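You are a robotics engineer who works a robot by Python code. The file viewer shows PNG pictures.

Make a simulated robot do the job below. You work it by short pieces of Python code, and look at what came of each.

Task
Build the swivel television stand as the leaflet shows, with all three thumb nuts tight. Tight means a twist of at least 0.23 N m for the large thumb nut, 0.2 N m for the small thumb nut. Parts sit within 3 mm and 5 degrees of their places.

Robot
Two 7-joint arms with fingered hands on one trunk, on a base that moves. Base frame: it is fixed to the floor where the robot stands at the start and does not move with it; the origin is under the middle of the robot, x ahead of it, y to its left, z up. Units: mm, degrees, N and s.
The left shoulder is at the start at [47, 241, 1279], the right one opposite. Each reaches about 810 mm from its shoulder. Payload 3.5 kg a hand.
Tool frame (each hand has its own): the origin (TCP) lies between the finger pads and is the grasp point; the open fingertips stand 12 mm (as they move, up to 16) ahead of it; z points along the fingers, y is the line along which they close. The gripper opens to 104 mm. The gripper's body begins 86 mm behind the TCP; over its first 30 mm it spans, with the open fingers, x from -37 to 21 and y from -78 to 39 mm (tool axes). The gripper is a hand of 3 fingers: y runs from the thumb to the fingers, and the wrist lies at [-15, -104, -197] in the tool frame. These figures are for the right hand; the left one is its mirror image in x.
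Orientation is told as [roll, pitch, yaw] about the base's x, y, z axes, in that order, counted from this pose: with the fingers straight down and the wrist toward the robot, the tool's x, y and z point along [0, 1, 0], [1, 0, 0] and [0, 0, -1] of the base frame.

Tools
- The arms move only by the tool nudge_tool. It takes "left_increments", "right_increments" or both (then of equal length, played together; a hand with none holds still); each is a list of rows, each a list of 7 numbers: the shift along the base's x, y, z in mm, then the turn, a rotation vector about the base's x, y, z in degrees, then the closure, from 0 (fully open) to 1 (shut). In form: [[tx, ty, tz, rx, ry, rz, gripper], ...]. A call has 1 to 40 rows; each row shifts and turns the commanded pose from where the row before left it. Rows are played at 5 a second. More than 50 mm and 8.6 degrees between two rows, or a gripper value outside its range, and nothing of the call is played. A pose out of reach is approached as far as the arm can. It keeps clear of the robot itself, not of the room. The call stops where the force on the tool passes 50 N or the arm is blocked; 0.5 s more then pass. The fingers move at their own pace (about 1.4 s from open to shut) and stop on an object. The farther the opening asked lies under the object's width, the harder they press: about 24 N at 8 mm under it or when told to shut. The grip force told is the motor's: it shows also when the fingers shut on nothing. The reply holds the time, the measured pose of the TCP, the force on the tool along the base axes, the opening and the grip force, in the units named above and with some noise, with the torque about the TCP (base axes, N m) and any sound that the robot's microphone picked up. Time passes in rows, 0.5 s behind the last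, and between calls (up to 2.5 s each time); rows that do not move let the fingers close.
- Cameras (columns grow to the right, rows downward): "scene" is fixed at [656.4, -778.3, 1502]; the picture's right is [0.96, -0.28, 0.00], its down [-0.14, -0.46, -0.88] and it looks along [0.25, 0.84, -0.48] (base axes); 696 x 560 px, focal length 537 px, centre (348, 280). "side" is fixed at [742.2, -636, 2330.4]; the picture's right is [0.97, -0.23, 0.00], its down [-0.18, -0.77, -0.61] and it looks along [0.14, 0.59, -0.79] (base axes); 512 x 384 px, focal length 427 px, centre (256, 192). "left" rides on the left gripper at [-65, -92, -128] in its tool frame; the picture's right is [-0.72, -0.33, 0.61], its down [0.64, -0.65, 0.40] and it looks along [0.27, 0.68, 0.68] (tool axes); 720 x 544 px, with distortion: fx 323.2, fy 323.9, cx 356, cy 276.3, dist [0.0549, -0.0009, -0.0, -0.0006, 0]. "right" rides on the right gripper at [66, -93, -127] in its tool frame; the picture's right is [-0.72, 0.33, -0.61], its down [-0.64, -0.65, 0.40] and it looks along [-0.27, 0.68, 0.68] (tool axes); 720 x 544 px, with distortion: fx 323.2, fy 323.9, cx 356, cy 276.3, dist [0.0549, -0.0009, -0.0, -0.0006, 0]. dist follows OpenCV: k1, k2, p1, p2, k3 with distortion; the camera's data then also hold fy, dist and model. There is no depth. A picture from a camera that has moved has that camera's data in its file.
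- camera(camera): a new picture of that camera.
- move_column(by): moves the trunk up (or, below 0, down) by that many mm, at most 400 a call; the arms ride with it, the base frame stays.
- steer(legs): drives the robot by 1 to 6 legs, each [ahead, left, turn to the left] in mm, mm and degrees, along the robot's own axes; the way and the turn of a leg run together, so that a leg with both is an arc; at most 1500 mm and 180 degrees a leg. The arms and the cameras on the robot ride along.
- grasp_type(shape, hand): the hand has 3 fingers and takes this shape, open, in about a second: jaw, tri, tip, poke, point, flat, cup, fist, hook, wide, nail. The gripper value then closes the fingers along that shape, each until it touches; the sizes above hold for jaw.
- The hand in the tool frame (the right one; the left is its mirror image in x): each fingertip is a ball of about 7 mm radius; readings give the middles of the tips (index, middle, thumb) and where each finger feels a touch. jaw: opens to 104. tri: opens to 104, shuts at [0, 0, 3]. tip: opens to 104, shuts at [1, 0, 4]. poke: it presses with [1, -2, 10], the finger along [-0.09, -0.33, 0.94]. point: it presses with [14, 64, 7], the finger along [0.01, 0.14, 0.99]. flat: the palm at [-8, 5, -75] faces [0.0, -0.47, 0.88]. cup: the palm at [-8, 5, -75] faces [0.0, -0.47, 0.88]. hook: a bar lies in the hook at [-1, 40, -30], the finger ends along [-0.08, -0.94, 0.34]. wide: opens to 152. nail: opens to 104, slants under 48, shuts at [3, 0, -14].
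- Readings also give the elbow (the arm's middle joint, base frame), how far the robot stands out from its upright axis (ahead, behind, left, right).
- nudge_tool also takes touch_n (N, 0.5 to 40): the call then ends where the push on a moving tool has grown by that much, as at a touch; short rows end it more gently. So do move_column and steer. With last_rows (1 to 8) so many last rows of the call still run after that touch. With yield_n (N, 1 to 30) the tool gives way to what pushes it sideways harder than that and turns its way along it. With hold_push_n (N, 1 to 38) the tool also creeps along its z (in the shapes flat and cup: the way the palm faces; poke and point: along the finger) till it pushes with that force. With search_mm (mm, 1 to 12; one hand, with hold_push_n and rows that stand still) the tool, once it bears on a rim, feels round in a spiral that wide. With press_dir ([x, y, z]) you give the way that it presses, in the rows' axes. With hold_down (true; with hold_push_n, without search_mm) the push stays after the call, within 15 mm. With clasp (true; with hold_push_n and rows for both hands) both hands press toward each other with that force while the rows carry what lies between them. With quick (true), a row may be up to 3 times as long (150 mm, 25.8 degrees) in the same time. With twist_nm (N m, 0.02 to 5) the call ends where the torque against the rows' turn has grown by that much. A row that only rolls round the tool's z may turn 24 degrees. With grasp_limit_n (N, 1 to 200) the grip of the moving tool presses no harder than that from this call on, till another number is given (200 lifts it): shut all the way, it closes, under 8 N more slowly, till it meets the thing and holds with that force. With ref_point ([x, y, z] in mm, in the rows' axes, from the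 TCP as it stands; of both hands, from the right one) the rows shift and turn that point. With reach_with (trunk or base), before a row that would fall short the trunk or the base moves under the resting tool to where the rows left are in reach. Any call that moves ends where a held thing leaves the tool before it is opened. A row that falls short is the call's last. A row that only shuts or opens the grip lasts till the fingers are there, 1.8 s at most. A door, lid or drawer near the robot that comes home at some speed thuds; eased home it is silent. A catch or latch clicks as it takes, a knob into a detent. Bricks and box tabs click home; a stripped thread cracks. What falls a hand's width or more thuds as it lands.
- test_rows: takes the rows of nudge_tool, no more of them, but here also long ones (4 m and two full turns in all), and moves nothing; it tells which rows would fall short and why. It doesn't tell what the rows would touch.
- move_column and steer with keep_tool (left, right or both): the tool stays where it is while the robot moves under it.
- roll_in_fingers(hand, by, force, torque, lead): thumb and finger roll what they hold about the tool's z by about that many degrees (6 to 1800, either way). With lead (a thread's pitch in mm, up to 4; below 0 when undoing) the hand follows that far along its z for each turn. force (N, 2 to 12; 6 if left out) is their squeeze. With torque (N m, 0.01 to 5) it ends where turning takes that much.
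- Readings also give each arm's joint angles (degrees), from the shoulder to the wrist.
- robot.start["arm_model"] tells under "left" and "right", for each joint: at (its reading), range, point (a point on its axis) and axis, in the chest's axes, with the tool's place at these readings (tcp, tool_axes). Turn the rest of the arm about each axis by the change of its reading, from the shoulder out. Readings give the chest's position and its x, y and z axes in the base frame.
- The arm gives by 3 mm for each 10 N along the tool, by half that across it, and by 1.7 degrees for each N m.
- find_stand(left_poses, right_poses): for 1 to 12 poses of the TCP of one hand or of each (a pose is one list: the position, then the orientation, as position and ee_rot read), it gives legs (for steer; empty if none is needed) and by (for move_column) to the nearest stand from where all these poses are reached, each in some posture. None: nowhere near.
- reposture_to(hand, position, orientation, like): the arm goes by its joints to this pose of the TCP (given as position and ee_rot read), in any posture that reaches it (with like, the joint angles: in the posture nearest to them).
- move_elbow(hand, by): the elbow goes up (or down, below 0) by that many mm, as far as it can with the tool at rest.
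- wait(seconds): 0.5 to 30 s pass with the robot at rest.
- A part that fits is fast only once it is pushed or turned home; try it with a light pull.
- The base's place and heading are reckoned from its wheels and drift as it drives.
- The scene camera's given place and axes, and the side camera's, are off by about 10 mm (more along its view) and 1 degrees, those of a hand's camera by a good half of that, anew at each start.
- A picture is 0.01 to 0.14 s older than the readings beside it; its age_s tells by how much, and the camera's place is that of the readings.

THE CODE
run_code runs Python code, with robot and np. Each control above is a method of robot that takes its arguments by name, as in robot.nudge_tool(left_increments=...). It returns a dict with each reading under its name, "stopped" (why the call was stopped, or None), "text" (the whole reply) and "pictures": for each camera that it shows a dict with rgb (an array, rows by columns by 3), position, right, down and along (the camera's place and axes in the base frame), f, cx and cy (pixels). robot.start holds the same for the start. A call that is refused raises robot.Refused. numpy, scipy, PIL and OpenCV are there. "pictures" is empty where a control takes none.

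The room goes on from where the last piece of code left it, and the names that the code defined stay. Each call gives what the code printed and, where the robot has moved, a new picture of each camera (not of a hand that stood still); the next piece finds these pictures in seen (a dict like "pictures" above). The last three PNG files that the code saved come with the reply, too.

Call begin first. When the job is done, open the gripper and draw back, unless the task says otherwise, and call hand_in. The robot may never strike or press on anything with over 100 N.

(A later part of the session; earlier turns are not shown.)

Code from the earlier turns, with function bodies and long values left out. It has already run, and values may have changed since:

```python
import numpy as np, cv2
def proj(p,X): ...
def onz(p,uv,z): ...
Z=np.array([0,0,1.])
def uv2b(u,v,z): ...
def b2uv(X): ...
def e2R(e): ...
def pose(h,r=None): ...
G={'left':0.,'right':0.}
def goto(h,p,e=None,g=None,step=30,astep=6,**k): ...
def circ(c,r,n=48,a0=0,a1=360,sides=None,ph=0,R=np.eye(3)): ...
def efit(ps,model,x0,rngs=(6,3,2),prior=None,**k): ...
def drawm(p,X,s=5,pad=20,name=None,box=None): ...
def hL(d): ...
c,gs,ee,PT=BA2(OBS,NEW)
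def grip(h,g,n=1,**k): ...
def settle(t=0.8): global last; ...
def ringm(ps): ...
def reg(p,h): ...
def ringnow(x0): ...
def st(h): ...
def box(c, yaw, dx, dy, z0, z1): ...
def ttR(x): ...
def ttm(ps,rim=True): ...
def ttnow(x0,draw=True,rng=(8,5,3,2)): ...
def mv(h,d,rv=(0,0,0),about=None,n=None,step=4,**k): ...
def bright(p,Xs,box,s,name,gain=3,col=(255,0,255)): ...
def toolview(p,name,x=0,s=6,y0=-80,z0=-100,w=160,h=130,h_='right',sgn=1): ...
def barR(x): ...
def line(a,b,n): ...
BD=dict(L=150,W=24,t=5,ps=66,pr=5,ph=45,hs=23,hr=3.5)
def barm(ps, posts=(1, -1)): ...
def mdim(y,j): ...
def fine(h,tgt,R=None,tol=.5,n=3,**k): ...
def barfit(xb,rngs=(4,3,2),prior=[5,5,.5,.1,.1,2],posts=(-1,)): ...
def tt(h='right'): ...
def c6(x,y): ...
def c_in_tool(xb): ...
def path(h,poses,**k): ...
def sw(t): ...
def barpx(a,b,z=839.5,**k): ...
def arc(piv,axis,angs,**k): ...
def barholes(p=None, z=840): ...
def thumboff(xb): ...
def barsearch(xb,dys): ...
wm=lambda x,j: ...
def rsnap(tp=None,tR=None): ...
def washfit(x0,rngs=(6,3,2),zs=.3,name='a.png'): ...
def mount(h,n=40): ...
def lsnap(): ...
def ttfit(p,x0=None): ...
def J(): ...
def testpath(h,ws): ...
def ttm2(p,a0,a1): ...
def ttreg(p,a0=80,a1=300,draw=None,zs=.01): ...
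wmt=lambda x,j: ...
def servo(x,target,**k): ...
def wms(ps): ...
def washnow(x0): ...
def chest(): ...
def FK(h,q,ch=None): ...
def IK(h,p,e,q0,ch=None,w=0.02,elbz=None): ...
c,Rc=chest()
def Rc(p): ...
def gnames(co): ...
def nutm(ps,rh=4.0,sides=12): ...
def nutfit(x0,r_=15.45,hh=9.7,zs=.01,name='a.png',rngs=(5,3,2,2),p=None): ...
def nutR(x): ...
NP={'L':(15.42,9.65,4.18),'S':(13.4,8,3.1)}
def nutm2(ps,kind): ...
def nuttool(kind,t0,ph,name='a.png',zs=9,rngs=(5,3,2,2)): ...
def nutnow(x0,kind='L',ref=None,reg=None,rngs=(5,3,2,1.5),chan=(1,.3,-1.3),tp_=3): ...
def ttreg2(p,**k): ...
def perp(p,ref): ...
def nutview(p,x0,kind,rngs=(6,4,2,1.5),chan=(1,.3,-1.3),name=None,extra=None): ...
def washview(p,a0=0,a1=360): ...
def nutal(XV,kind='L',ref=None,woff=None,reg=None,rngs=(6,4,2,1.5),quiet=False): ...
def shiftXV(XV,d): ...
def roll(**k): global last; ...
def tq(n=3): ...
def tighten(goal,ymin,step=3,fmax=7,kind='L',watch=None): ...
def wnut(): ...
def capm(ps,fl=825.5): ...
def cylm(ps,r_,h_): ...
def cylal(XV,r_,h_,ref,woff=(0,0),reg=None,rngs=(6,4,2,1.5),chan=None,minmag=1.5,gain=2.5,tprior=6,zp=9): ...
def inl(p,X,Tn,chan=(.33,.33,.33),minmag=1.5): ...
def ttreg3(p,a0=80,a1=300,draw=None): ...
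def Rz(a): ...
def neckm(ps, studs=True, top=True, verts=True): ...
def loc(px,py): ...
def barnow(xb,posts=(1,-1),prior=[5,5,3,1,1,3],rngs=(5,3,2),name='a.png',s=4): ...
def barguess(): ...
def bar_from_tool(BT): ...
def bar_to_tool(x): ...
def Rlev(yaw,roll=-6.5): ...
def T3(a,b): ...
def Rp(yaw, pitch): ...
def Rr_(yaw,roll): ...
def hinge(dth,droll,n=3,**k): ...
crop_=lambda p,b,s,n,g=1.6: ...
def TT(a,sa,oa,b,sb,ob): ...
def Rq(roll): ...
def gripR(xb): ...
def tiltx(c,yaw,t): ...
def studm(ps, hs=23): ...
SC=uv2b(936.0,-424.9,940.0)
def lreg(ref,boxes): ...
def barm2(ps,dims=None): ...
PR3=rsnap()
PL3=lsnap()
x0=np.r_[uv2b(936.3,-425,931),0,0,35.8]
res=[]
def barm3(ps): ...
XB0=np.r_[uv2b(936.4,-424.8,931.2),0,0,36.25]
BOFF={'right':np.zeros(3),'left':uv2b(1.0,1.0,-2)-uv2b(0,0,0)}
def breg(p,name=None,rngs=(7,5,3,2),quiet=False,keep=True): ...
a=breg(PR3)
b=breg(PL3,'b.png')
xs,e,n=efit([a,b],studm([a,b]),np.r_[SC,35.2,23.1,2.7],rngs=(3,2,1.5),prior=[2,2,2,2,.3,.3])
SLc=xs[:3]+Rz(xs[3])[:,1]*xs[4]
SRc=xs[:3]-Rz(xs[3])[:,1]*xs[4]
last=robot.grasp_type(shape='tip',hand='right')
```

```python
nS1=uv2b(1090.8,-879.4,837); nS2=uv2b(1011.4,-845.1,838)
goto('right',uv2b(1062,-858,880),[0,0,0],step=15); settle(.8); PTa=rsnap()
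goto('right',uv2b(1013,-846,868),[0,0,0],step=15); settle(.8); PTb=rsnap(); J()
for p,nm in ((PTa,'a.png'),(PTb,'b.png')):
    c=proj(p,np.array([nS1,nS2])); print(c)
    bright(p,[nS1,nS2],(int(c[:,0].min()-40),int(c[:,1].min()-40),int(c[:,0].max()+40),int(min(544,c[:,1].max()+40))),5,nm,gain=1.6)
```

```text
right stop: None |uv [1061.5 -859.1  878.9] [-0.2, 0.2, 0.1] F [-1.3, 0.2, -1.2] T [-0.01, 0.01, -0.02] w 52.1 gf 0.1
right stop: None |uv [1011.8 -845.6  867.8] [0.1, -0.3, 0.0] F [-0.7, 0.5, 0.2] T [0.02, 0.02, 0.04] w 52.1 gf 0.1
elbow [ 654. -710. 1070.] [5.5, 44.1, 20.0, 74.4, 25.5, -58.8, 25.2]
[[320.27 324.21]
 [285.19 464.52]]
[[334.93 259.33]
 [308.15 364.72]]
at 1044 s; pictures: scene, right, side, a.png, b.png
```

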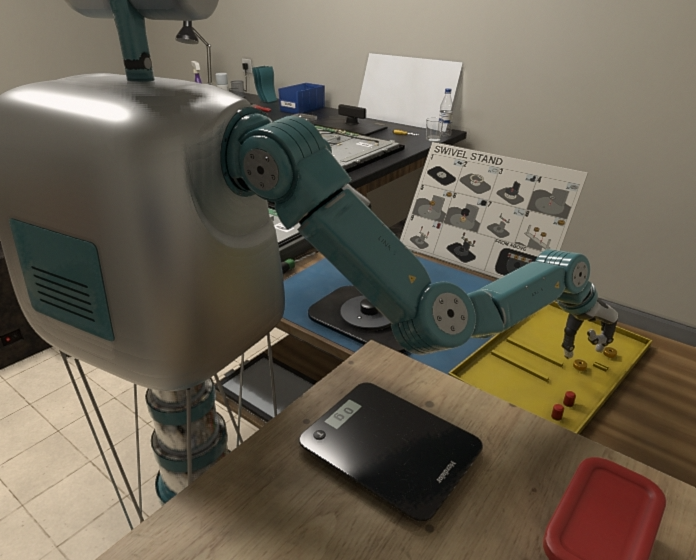

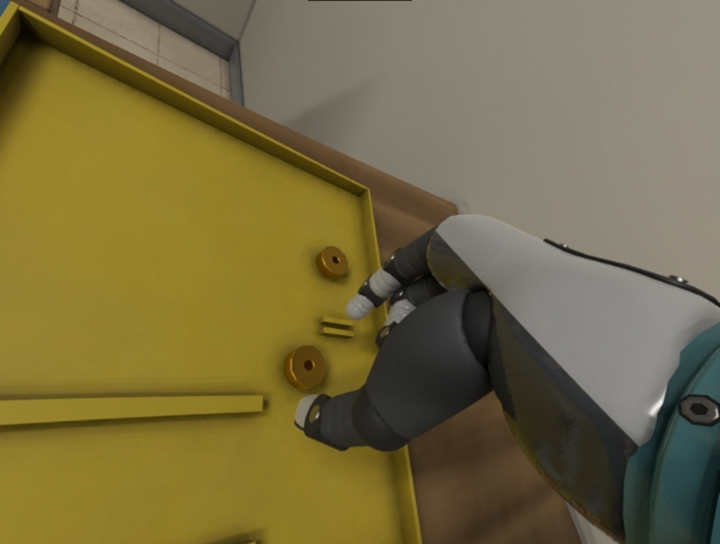

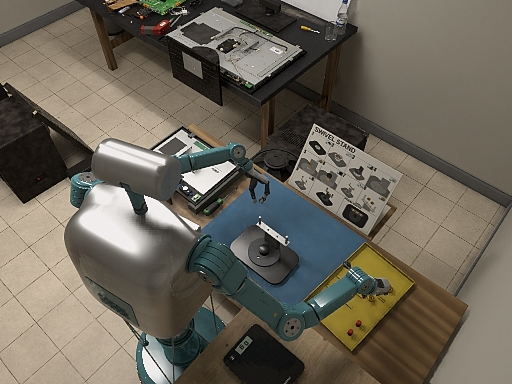

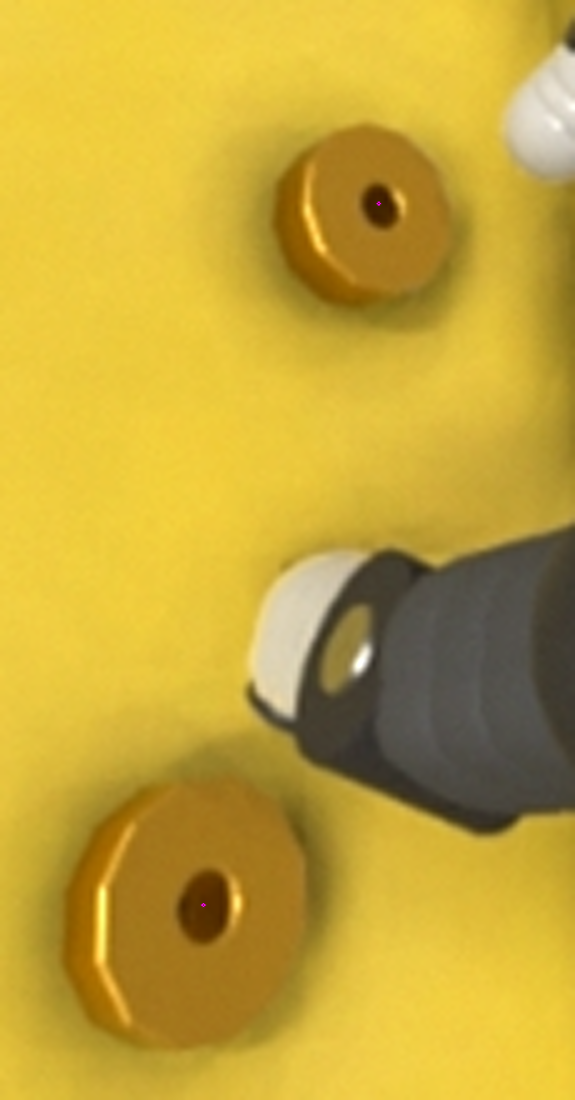

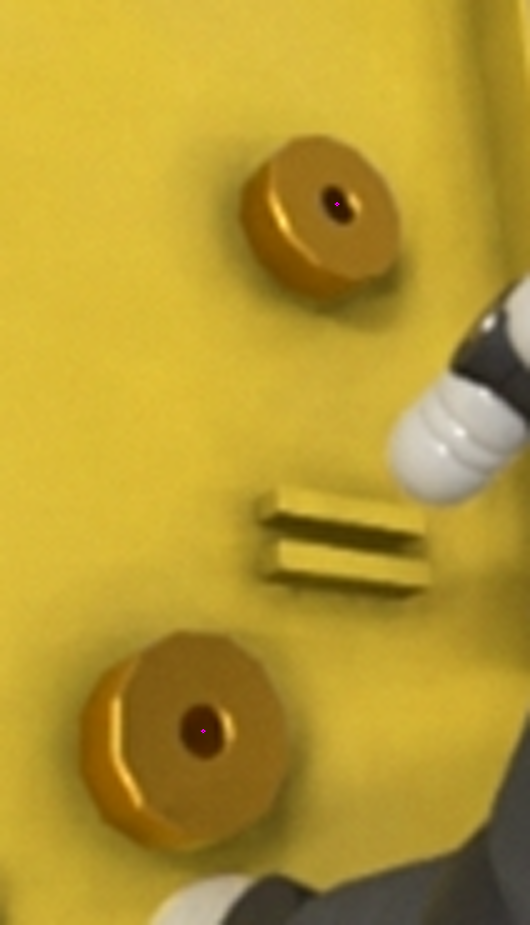

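```python
NF={}
for nm,X in (('S1',nS1),('S2',nS2)):
    best=None
    for ph in (0,10,20):
        x,e,n=efit([PTa,PTb],nutm([PTa,PTb]),np.r_[X,13.4,9,ph,3.1],rngs=(4,3,2,2),prior=[9,9,9,3,3,30,1],chan=(1,-1.3,.3),minmag=1)
        print(nm,b2uv(x[:3]),x[3:],e,n)
        if best is None or e<best[1]: best=(x,e)
    NF[nm]=best[0]
q=dict(PTb); q['rgb']=np.clip(PTb['rgb']*1.6,0,255).astype(np.uint8)
drawm(q,np.r_[nutm([PTb])(NF['S1'],0)[0],nutm([PTb])(NF['S2'],0)[0]],s=7,name='a.png')
```

```text
S1 [1090.28 -879.19  837.69] [12.43  8.87  5.94  2.49] 0.19 [56, 59]
S1 [1090.28 -879.21  837.65] [12.44  8.85  9.54  2.49] 0.19 [56, 59]
S1 [1090.38 -879.3   837.56] [12.38  9.05 21.16  2.47] 0.24 [56, 59]
S2 [1011.23 -845.26  838.11] [12.66  8.32 11.78  2.86] 0.27 [64, 64]
S2 [1011.22 -845.25  838.19] [12.62  8.36 16.86  2.87] 0.2 [64, 64]
S2 [1011.22 -845.26  838.18] [12.62  8.36 16.93  2.87] 0.2 [64, 64]
at 1044 s; pictures: a.png
```

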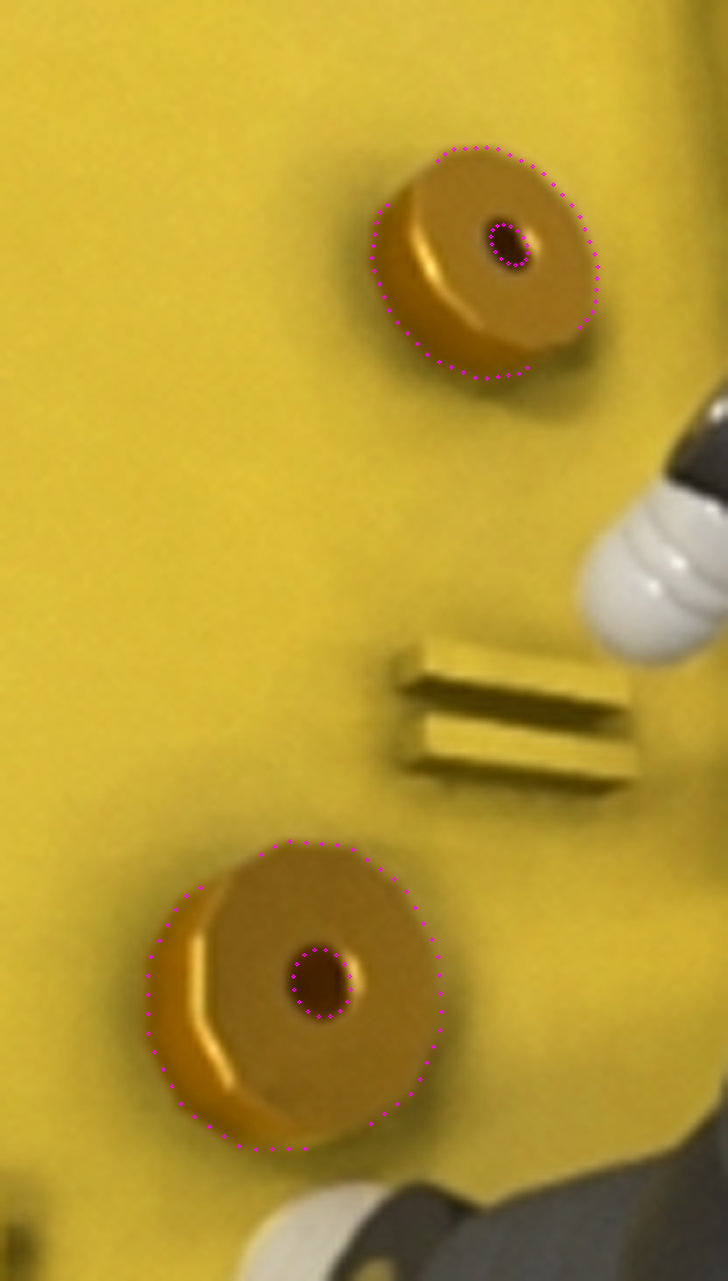

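```python
NP['S']=(12.75,8.7,3.05)
for px in [(323,319),(353,322),(323,331),(353,334)]:
    X=onz(PTb,px,831); print(b2uv(X),Rz(2).T@(X-NF['S2'][:3]))
Rg=e2R([0,0,2.0])
tgt=NF['S2'][:3]+Rg[:,0]*1.0+Rg[:,1]*1.0; tgt[2]=853
goto('right',tgt,Rg,g=0.62,step=8); settle(.8); tt()
xn=nutfit(np.r_[NF['S2'][:3],12.7,8.6,16.9,3.0])
```

```text
[1043.73 -865.21  831.  ] [38.11  1.63 -7.19]
[1042.75 -892.11  831.  ] [ 52.34 -21.21  -7.19]
[1035.04 -863.93  831.  ] [30.19 -2.16 -7.19]
[1033.47 -890.18  831.  ] [ 43.57 -24.8   -7.19]
right stop: None |uv [1012.8 -845.7  853. ] [0.1, -0.1, 1.8] F [0.2, 0.6, -0.1] T [0.01, -0.03, 0.03] w 40.0 gf 0.0
tips [[0.3, 26.4, 4.5], [-8.9, -4.2, -46.7], [0.0, -27.0, 2.9]] touch None meanF [-0.12, -0.05, 0.17]
nut [1011.06 -845.69  838.19] [12.59  8.55 15.85  3.09] 0.09 [64] tool [-1.07 -1.51 14.91]
at 1045 s; pictures: scene, right, side, a.png
```

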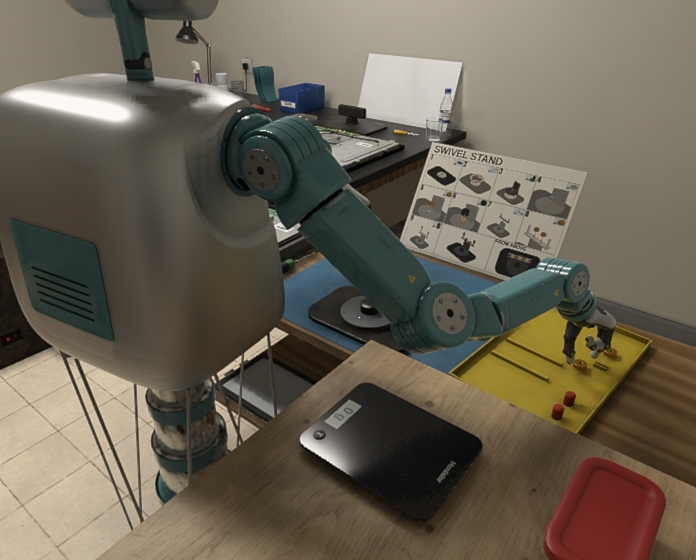

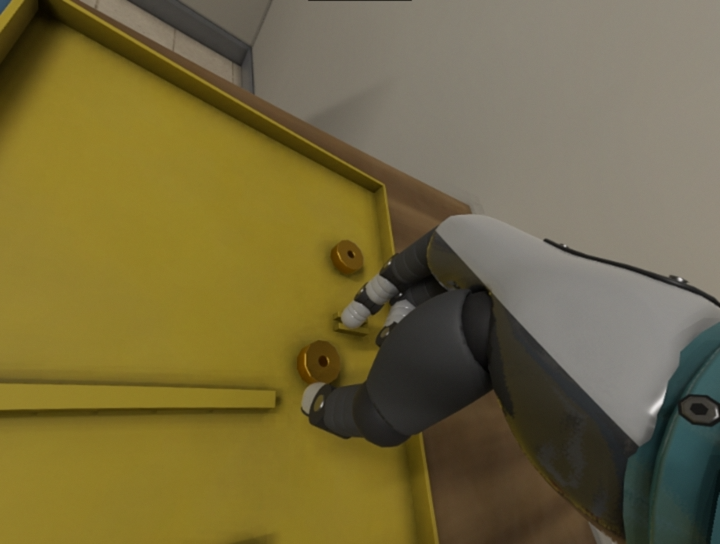

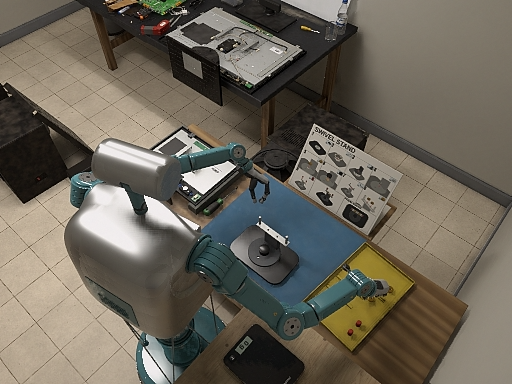

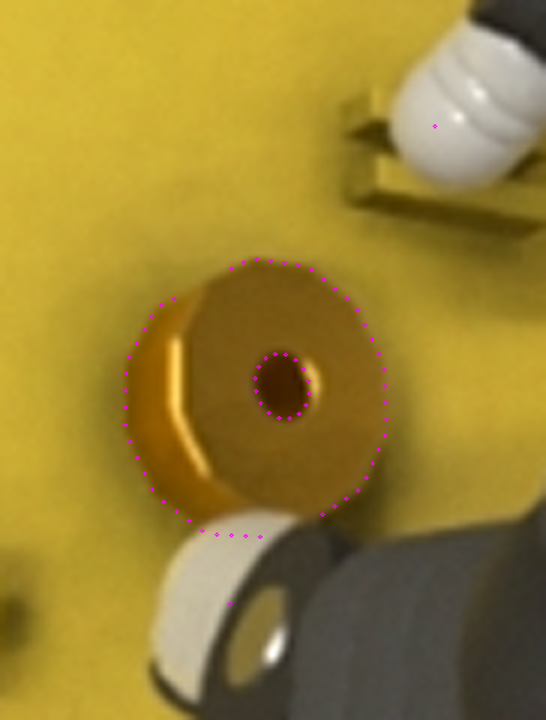

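```python
p=rsnap()
for yaw in (31,-29):
    print(yaw)
    for px,z in [((275,392),833),((275,407),833),((335,314),831),((335,328),831),((366,334),831)]:
        X=onz(p,px,z); print(b2uv(X),Rz(yaw).T@(X-xn[:3]))
    testpath('right',[(np.r_[xn[:2],853],[0,0,yaw]),(np.r_[xn[:2],834],[0,0,yaw])])
```

```text
31
[ 996.57 -818.3   833.  ] [-16.82  26.02  -5.19]
[ 989.46 -818.09  833.  ] [-23.92  25.61  -5.19]
[1043.73 -864.    831.  ] [ 34.15 -15.4   -7.19]
[1033.95 -862.65  831.  ] [ 24.28 -14.9   -7.19]
[1031.32 -888.9   831.  ] [ 23.95 -41.28  -7.19]
every row is in reach
-29
[ 996.57 -818.3   833.  ] [-30.95  -1.55  -5.19]
[ 989.46 -818.09  833.  ] [-34.14  -7.91  -5.19]
[1043.73 -864.    831.  ] [30.41 21.87 -7.19]
[1033.95 -862.65  831.  ] [25.04 13.58 -7.19]
[1031.32 -888.9   831.  ] [47.72  0.1  -7.19]
every row is in reach
at 1045 s; pictures: scene, side
```

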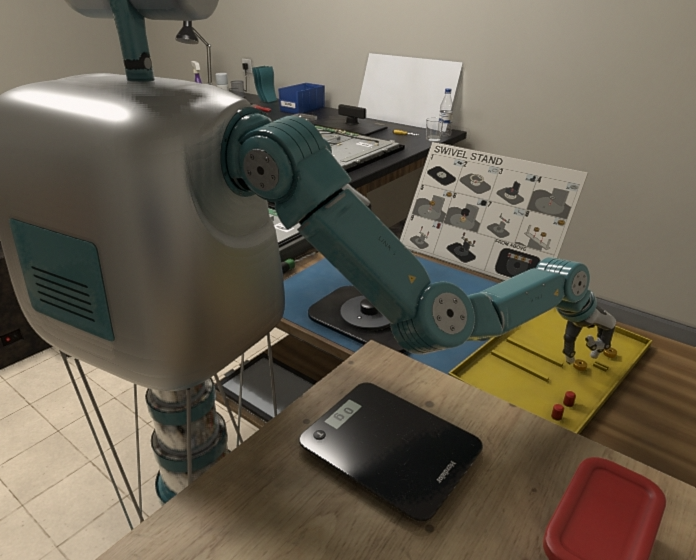

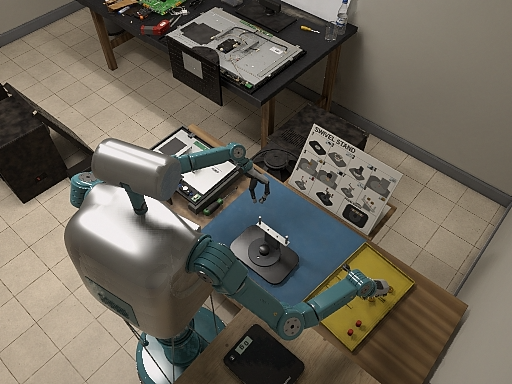

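```python
Rg=e2R([0,0,31.0])
tgt=xn[:3]+Rg[:,0]*1.0+Rg[:,1]*1.0; tgt[2]=851
goto('right',tgt,Rg,g=0.65,step=8,astep=4); settle(.8); tt(); J()
xn=nutfit(np.r_[xn[:3],12.7,8.6,15.9,3.0])
```

```text
right stop: None |uv [1012.4 -845.3  852.4] [-0.3, -0.2, 31.2] F [-0.1, 0.5, -0.5] T [-0.02, 0.01, 0.02] w 37.2 gf 0.0
tips [[0.4, 24.3, 4.0], [-8.9, -4.2, -46.7], [0.7, -25.7, 3.4]] touch None meanF [-0.13, 0.09, 0.09]
elbow [ 661. -729. 1094.] [6.5, 50.4, 15.9, 60.4, 60.4, -49.2, -22.6]
nut [1011.57 -846.72  838.19] [12.65  8.57 15.6   3.08] 0.1 [63] tool [-1.4  -0.75 14.22]
at 1048 s; pictures: scene, right, side, a.png
```

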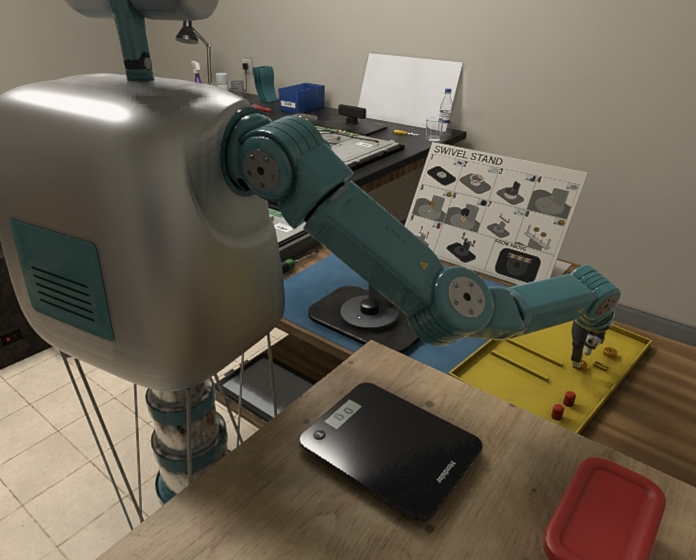

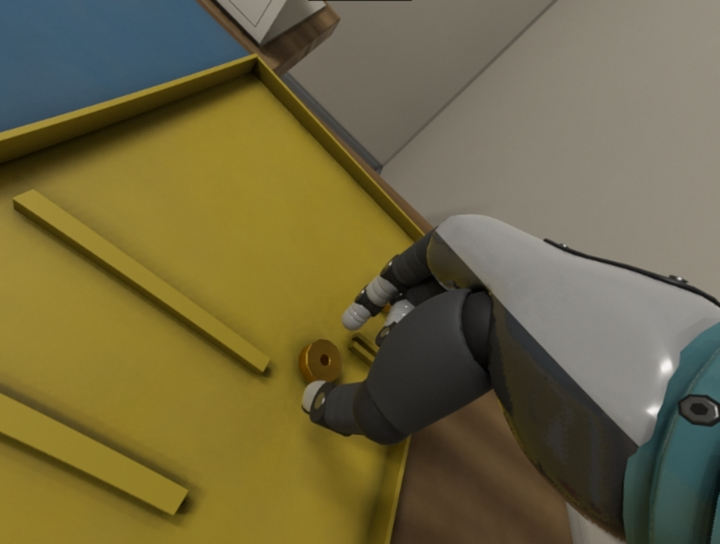

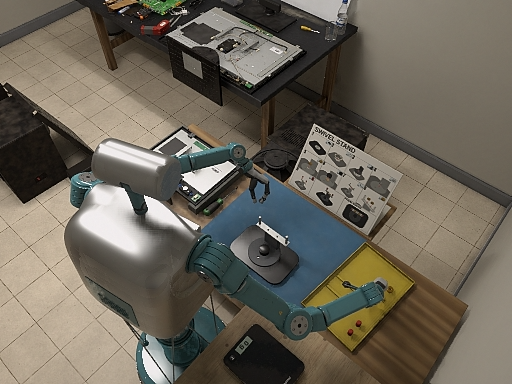

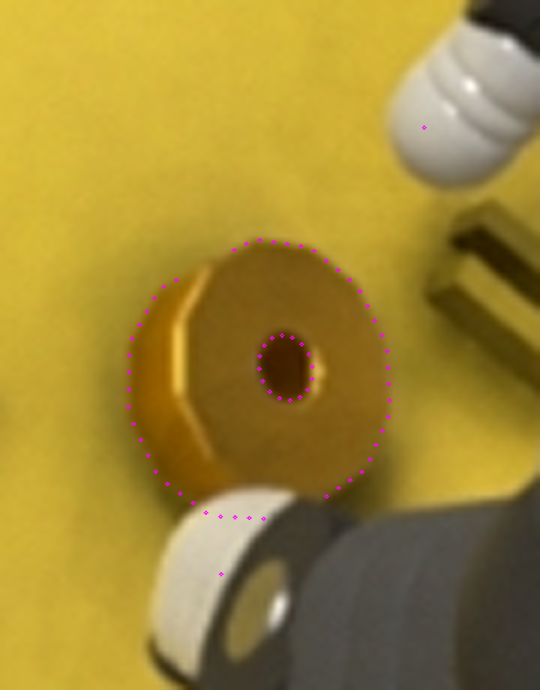

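```python
mv('right',(0,0,-10),n=4,touch_n=2.5)
mv('right',(0,0,-10),n=10,touch_n=2.0); settle(.6); tt()
xn=nutfit(np.r_[xn[:3],12.7,8.6,15.9,3.0])
```

```text
right stop: None |uv [1013.3 -845.   840. ] [-0.2, -0.2, 31.1] F [-0.1, -0.6, -0.5] T [0.0, 0.0, -0.01] w 37.2 gf 0.2
right stop: stopped in row 7 (right hand): the force on the tool changed by as much as was asked; the  |uv [1013.7 -844.7  835.2] [-0.3, -0.2, 31.2] F [0.3, 0.3, 0.1] T [-0.01, 0.01, -0.02] w 37.3 gf 0.0
tips [[0.4, 24.3, 4.0], [-8.9, -4.2, -46.7], [0.7, -25.7, 3.4]] touch None meanF [-0.13, 0.37, 0.56]
nut [1012.26 -845.72  838.19] [12.53  8.66 15.69  3.05] 0.14 [64] tool [-1.05 -1.39 -2.98]
at 1052 s; pictures: scene, right, side, a.png
```

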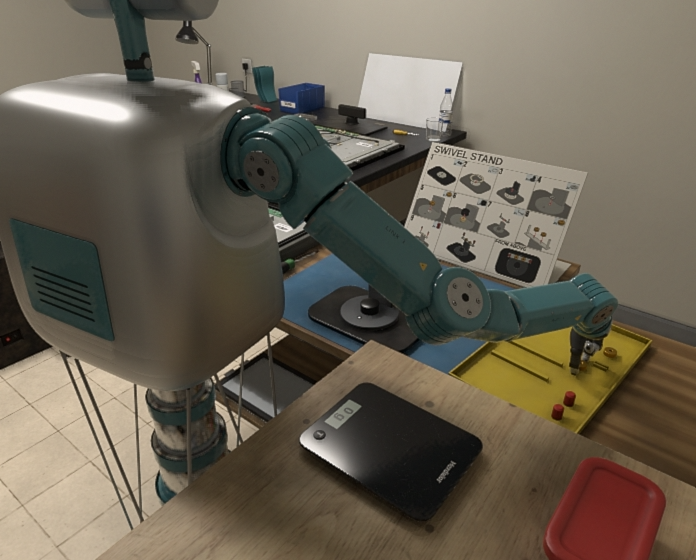

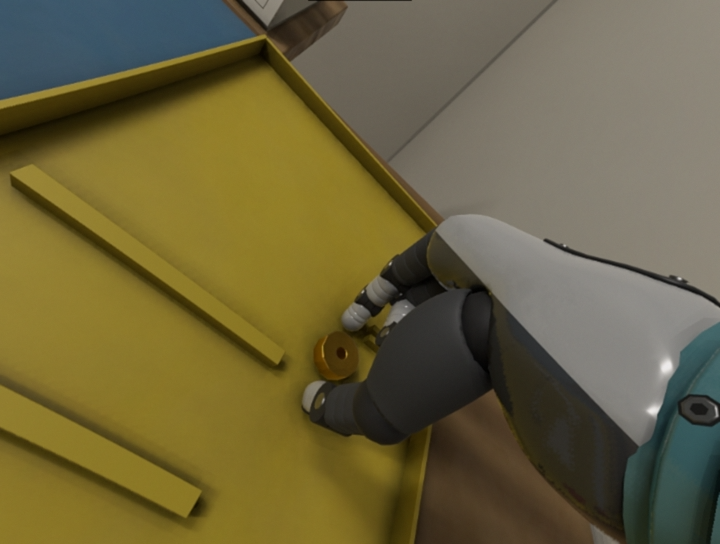

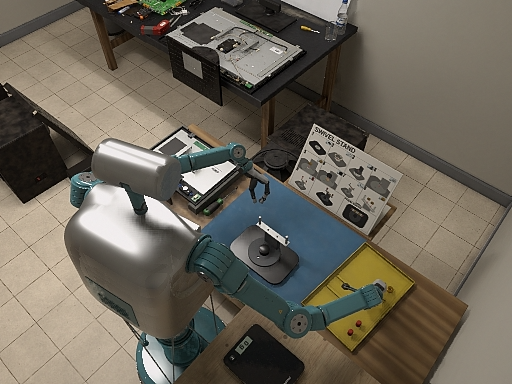

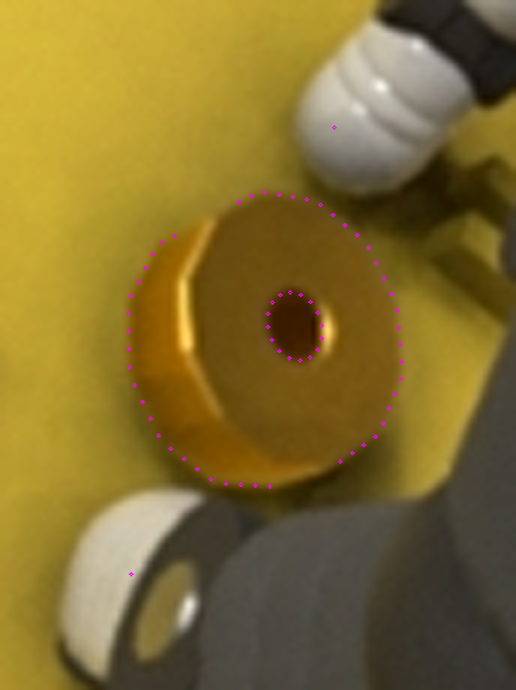

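```python
mv('right',(0,0,0.6))
grip('right',1.0,1,grasp_limit_n=6); grip('right',1.0,2,grasp_limit_n=6); tt()
mv('right',(0,0,12),n=4); settle(.6); tt()
xt=nuttool('S',(-1,-1,-2.5),15.7)
```

```text
right stop: None |uv [1012.3 -845.1  836.8] [-0.3, -0.2, 31.1] F [1.2, 0.0, 0.9] T [-0.02, -0.02, -0.01] w 37.3 gf 0.1
right stop: None |uv [1012.2 -845.3  836.6] [-0.3, -0.2, 31.2] F [-0.3, -0.1, -0.1] T [-0.02, -0.01, 0.04] w 21.2 gf 6.3
right stop: None |uv [1012.2 -845.2  836.7] [-0.3, -0.2, 31.2] F [0.6, -0.3, 0.1] T [-0.01, -0.02, 0.0] w 21.2 gf 5.2
tips [[-1.2, 15.4, 4.2], [-9.3, -2.9, -56.9], [0.1, -17.9, 3.1]] touch [[1.4, 11.3, 4.1], None, [0.5, -13.2, 3.1]] meanF [-0.01, 0.0, 0.08]
right stop: None |uv [1013.  -845.3  848.1] [-0.3, -0.2, 31.1] F [-1.0, 0.1, -0.5] T [0.01, 0.04, 0.01] w 21.3 gf 6.2
tips [[-1.2, 15.4, 4.2], [-8.9, -1.6, -59.3], [0.1, -17.9, 3.1]] touch [[1.2, 11.0, 3.4], None, [-0.2, -12.3, 3.1]] meanF [0.22, 0.08, -0.71]
nut tool [-2.54  0.63  0.9 ] ph 19.4 tilt [-1.35 -1.5 ] up in tool(deg) [ 1.63 -0.39] 0.19 [61]
at 1056 s; pictures: scene, right, side, a.png
```

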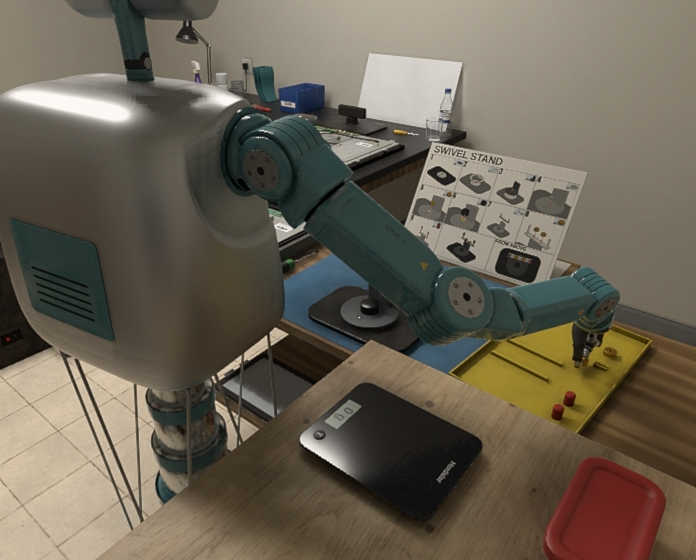

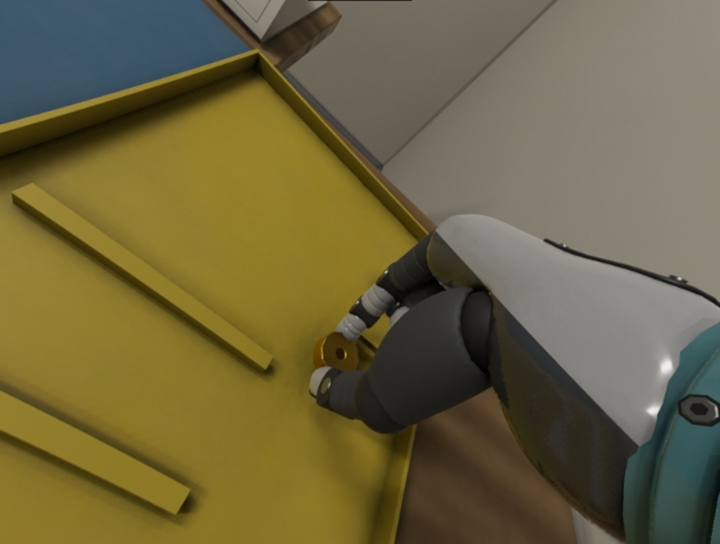

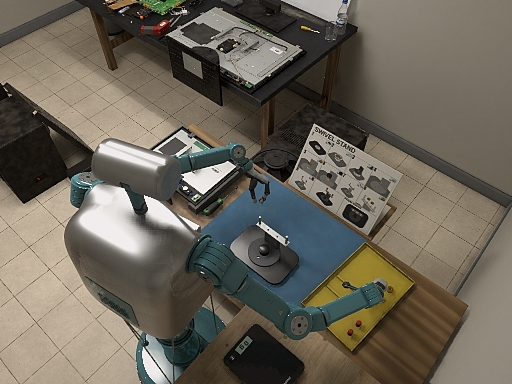

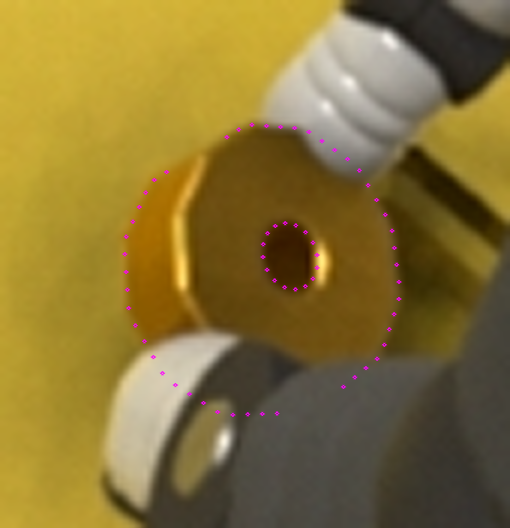

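```python
NP['S']=(12.57,8.6,3.07)
xt=nuttool('S',(-1,-1,-1.5),17)
tp,tR=pose('right'); NT=tR.T@(xt[:3]-tp); PH=xt[3]-last['right_ee_rot'][2]
goto('right',uv2b(1015,-830,880),[0,0,28],step=12)
goto('right',uv2b(1030,-620,900),[0,0,28],step=22)
goto('right',uv2b(1010,-460,975),[0,0,32],step=20); tt()
goto('right',uv2b(937,-447,972),[0,0,33],step=12); settle(.8); tt(); J()
xt=nuttool('S',NT,PH+33)
```

```text
nut tool [-1.69 -0.54 -0.9 ] ph 19.8 tilt [-0.86 -1.71] up in tool(deg) [ 1.31 -0.82] 0.18 [60]
right stop: None |uv [1014.7 -829.   879.2] [0.0, 0.2, 28.5] F [-0.2, 0.4, -0.4] T [-0.03, -0.02, 0.01] w 21.3 gf 6.1
right stop: None |uv [1030.1 -620.6  901.9] [0.3, -0.2, 27.8] F [0.3, -1.1, 0.2] T [-0.02, -0.05, 0.01] w 21.3 gf 6.4
right stop: None |uv [1010.2 -459.3  974.5] [0.0, 0.0, 31.8] F [0.1, -0.2, -0.5] T [0.02, 0.01, 0.0] w 21.2 gf 5.9
tips [[-0.1, 16.1, 4.2], [-8.9, -1.6, -59.3], [1.3, -17.3, 3.5]] touch [[0.7, 10.5, 4.2], None, [0.8, -12.2, 2.8]] meanF None
right stop: None |uv [ 936.3 -446.8  972.5] [-0.2, 0.3, 32.9] F [0.5, -0.3, -1.2] T [0.02, -0.01, -0.01] w 21.2 gf 5.9
tips [[-0.1, 16.1, 4.2], [-8.9, -1.6, -59.3], [1.3, -17.3, 3.5]] touch [[1.3, 11.7, 3.8], None, [-0.2, -11.4, 3.4]] meanF [0.15, -0.31, -0.22]
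elbow [ 668. -621. 1018.] [11.6, 27.7, -15.0, 134.5, 8.6, -102.1, 39.2]
nut tool [-1.46 -0.2  -0.4 ] ph 21.6 tilt [-0.53  0.68] up in tool(deg) [-0.12  0.45] 0.17 [60]
at 1065 s; pictures: scene, right, side, a.png
```

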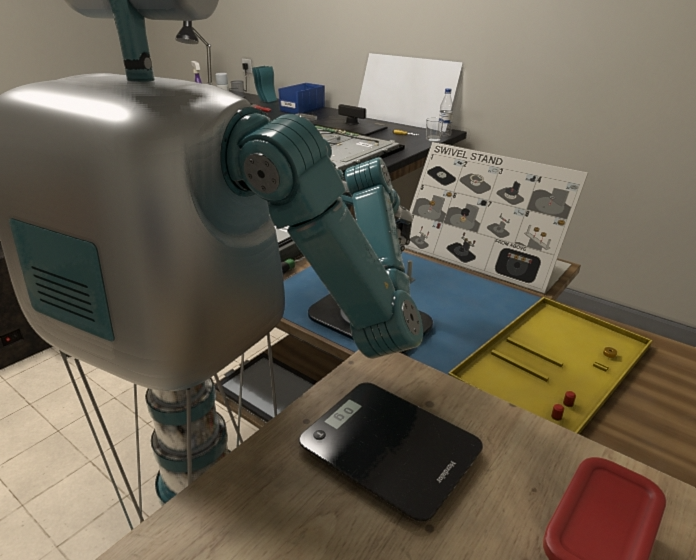

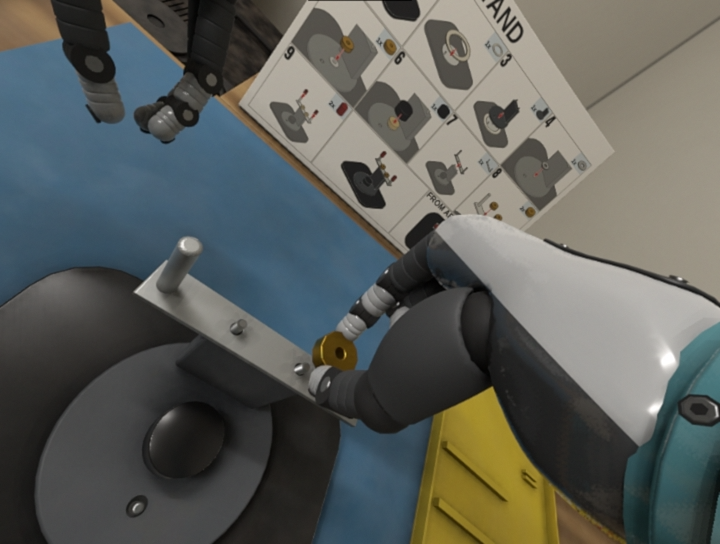

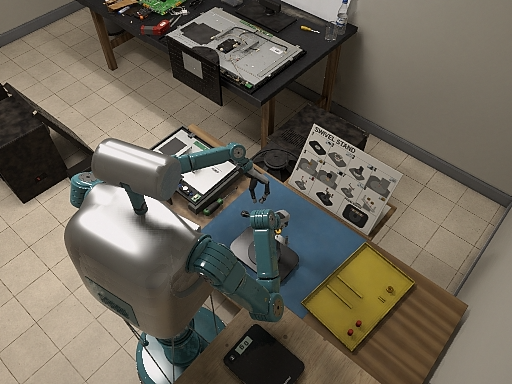

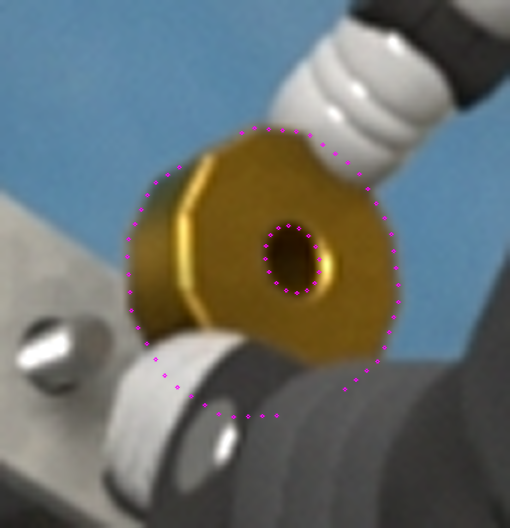

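```python
mv('right',(0,0,-12),n=4); settle(.8)
tp,tR=pose('right'); X0=np.r_[tp+tR@NT,PH+33,0,0]
a=breg(rsnap(),'c.png'); b=breg(lsnap())
XV=[np.r_[X0[:3]-BOFF['right'],X0[3:]]]*2
XV,bot,ax=nutal(XV,'S',ref=SRc,woff=(0,0),reg=breg)
```

```text
right stop: None |uv [ 937.4 -448.   960.2] [-0.3, 0.4, 32.8] F [0.4, -0.1, -0.3] T [0.0, 0.0, 0.03] w 21.2 gf 6.3
 breg right [ 0.16 -0.23  2.44] [ 0.06 -0.01 36.23] 0.12 [64]
 breg left [ 2.09  3.56 -0.11] [ 0.42  0.02 36.28] 0.32 [87]
 breg right [ 0.11 -0.23  2.5 ] [ 0.05 -0.03 36.2 ] 0.13 [67]
 breg left [ 2.01  3.46 -0.31] [ 0.51  0.01 36.22] 0.29 [87]
  right [ 2.45 -2.57 16.43] lean [0.76 0.95] ph 20.7 0.13 [53]
  left [ -2.47 -11.92  13.68] lean [-1.31  2.22] ph 21.5 0.19 [64]
TOP [-0.14 -0.38 20.72] z each [20.7 20.7] BOTTOM [-0.1  -0.62 12.13] lean [-0.27  1.59]
at 1067 s; pictures: scene, right, side, c.png, a.png, b.png
```

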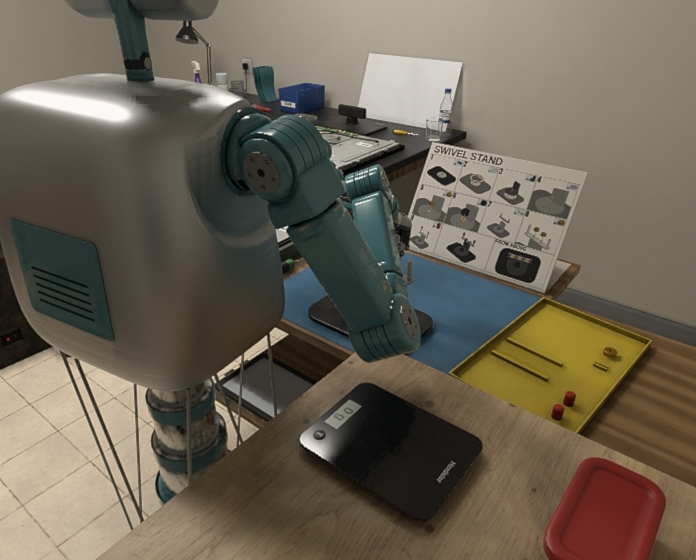

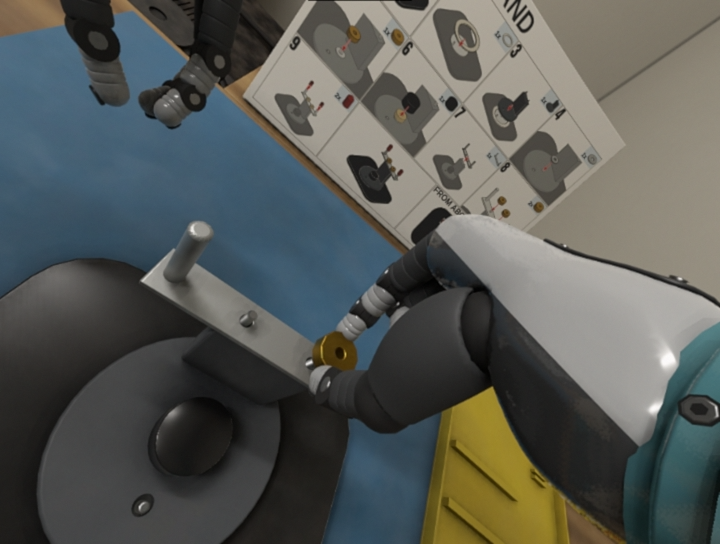

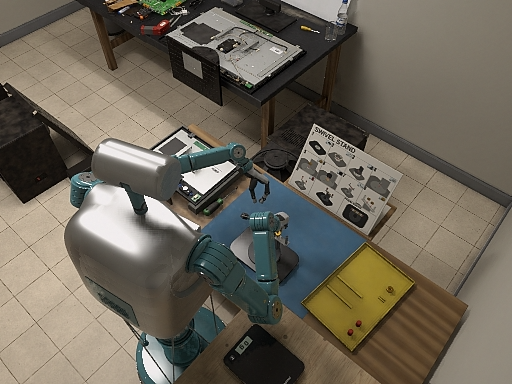

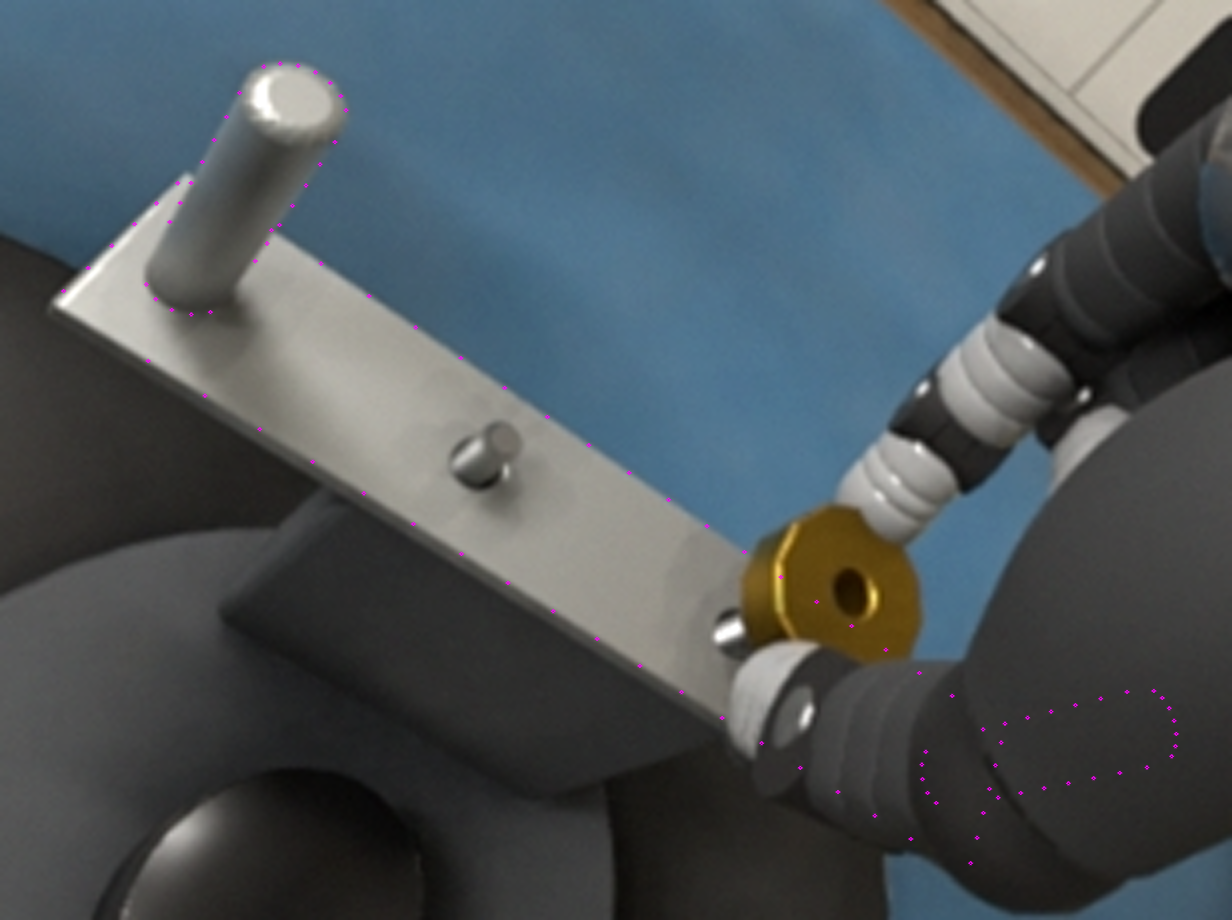

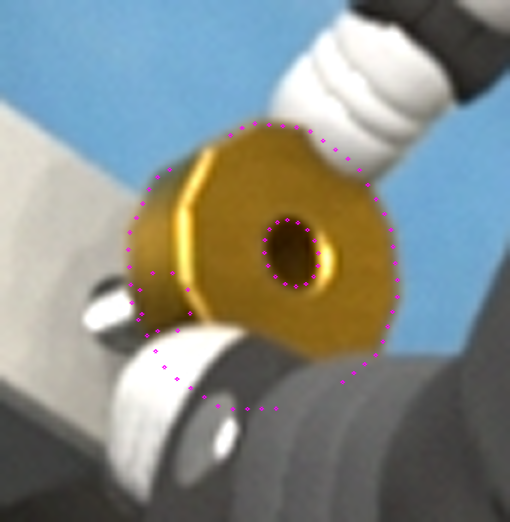

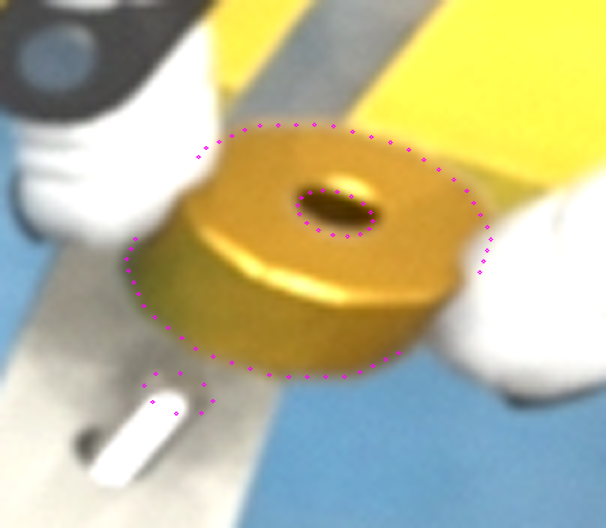

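```python
d=uv2b(0.1,0.45,-5)-uv2b(0,0,0); mv('right',d,n=3); settle(.6)
XV=[np.r_[SRc+Z*15.7,x[3],0,0] for x in XV]
XV,bot,ax=nutal(XV,'S',ref=SRc,woff=(0,0),reg=breg)
z0=pose('right')[0][2]
mv('right',(0,0,-10),n=12,touch_n=2.0); settle(.6); tt()
dz=pose('right')[0][2]-z0; print(dz)
XV=[np.r_[SRc+Z*(15.7+dz),x[3],0,0] for x in XV]
XV,bot,ax=nutal(XV,'S',ref=SRc,woff=(0,0),reg=breg)
```

```text
right stop: None |uv [ 937.1 -446.9  954.5] [-0.2, 0.3, 32.8] F [-0.8, 0.6, -0.6] T [0.03, 0.03, 0.01] w 21.4 gf 6.4
 breg right [-0.49  0.72  1.45] [ 0.04 -0.06 36.24] 0.16 [66]
 breg left [2.2  3.68 0.29] [ 0.25 -0.11 36.26] 0.31 [83]
  right [ 2.99 -2.94 11.2 ] lean [0.79 1.46] ph 21.1 0.13 [54]
  left [-1.73 -9.89  9.35] lean [-0.72  0.64] ph 22.4 0.16 [64]
TOP [ 0.16 -0.54 15.62] z each [15.9 15.3] BOTTOM [ 0.15 -0.69  7.02] lean [0.03 1.05]
right stop: None |uv [ 937.2 -448.1  944.8] [-0.2, 0.4, 32.8] F [-0.7, 0.6, -0.2] T [0.02, 0.01, 0.03] w 21.3 gf 6.0
tips [[-0.1, 16.1, 4.2], [-8.9, -1.6, -59.3], [1.9, -17.0, 1.6]] touch [[1.3, 11.3, 4.3], None, [-0.6, -12.2, 2.8]] meanF [-0.33, 0.87, 0.17]
-9.600000000000023
 breg right [-0.38 -1.01  1.51] [-0.03 -0.05 36.19] 0.14 [64]
 breg left [2.3  3.97 0.51] [ 0.27 -0.08 36.23] 0.29 [88]
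  right [ 2.98 -1.76  1.76] lean [0.77 2.53] ph 21.8 0.1 [54]
  left [ -2.64 -12.36  -2.48] lean [2.03 3.8 ] ph 21.7 0.14 [64]
TOP [-0.01  0.79  6.63] z each [6.7 6.5] BOTTOM [-0.22  0.32 -1.95] lean [1.4  3.17]
at 1072 s; pictures: scene, right, side, a.png, b.png
```

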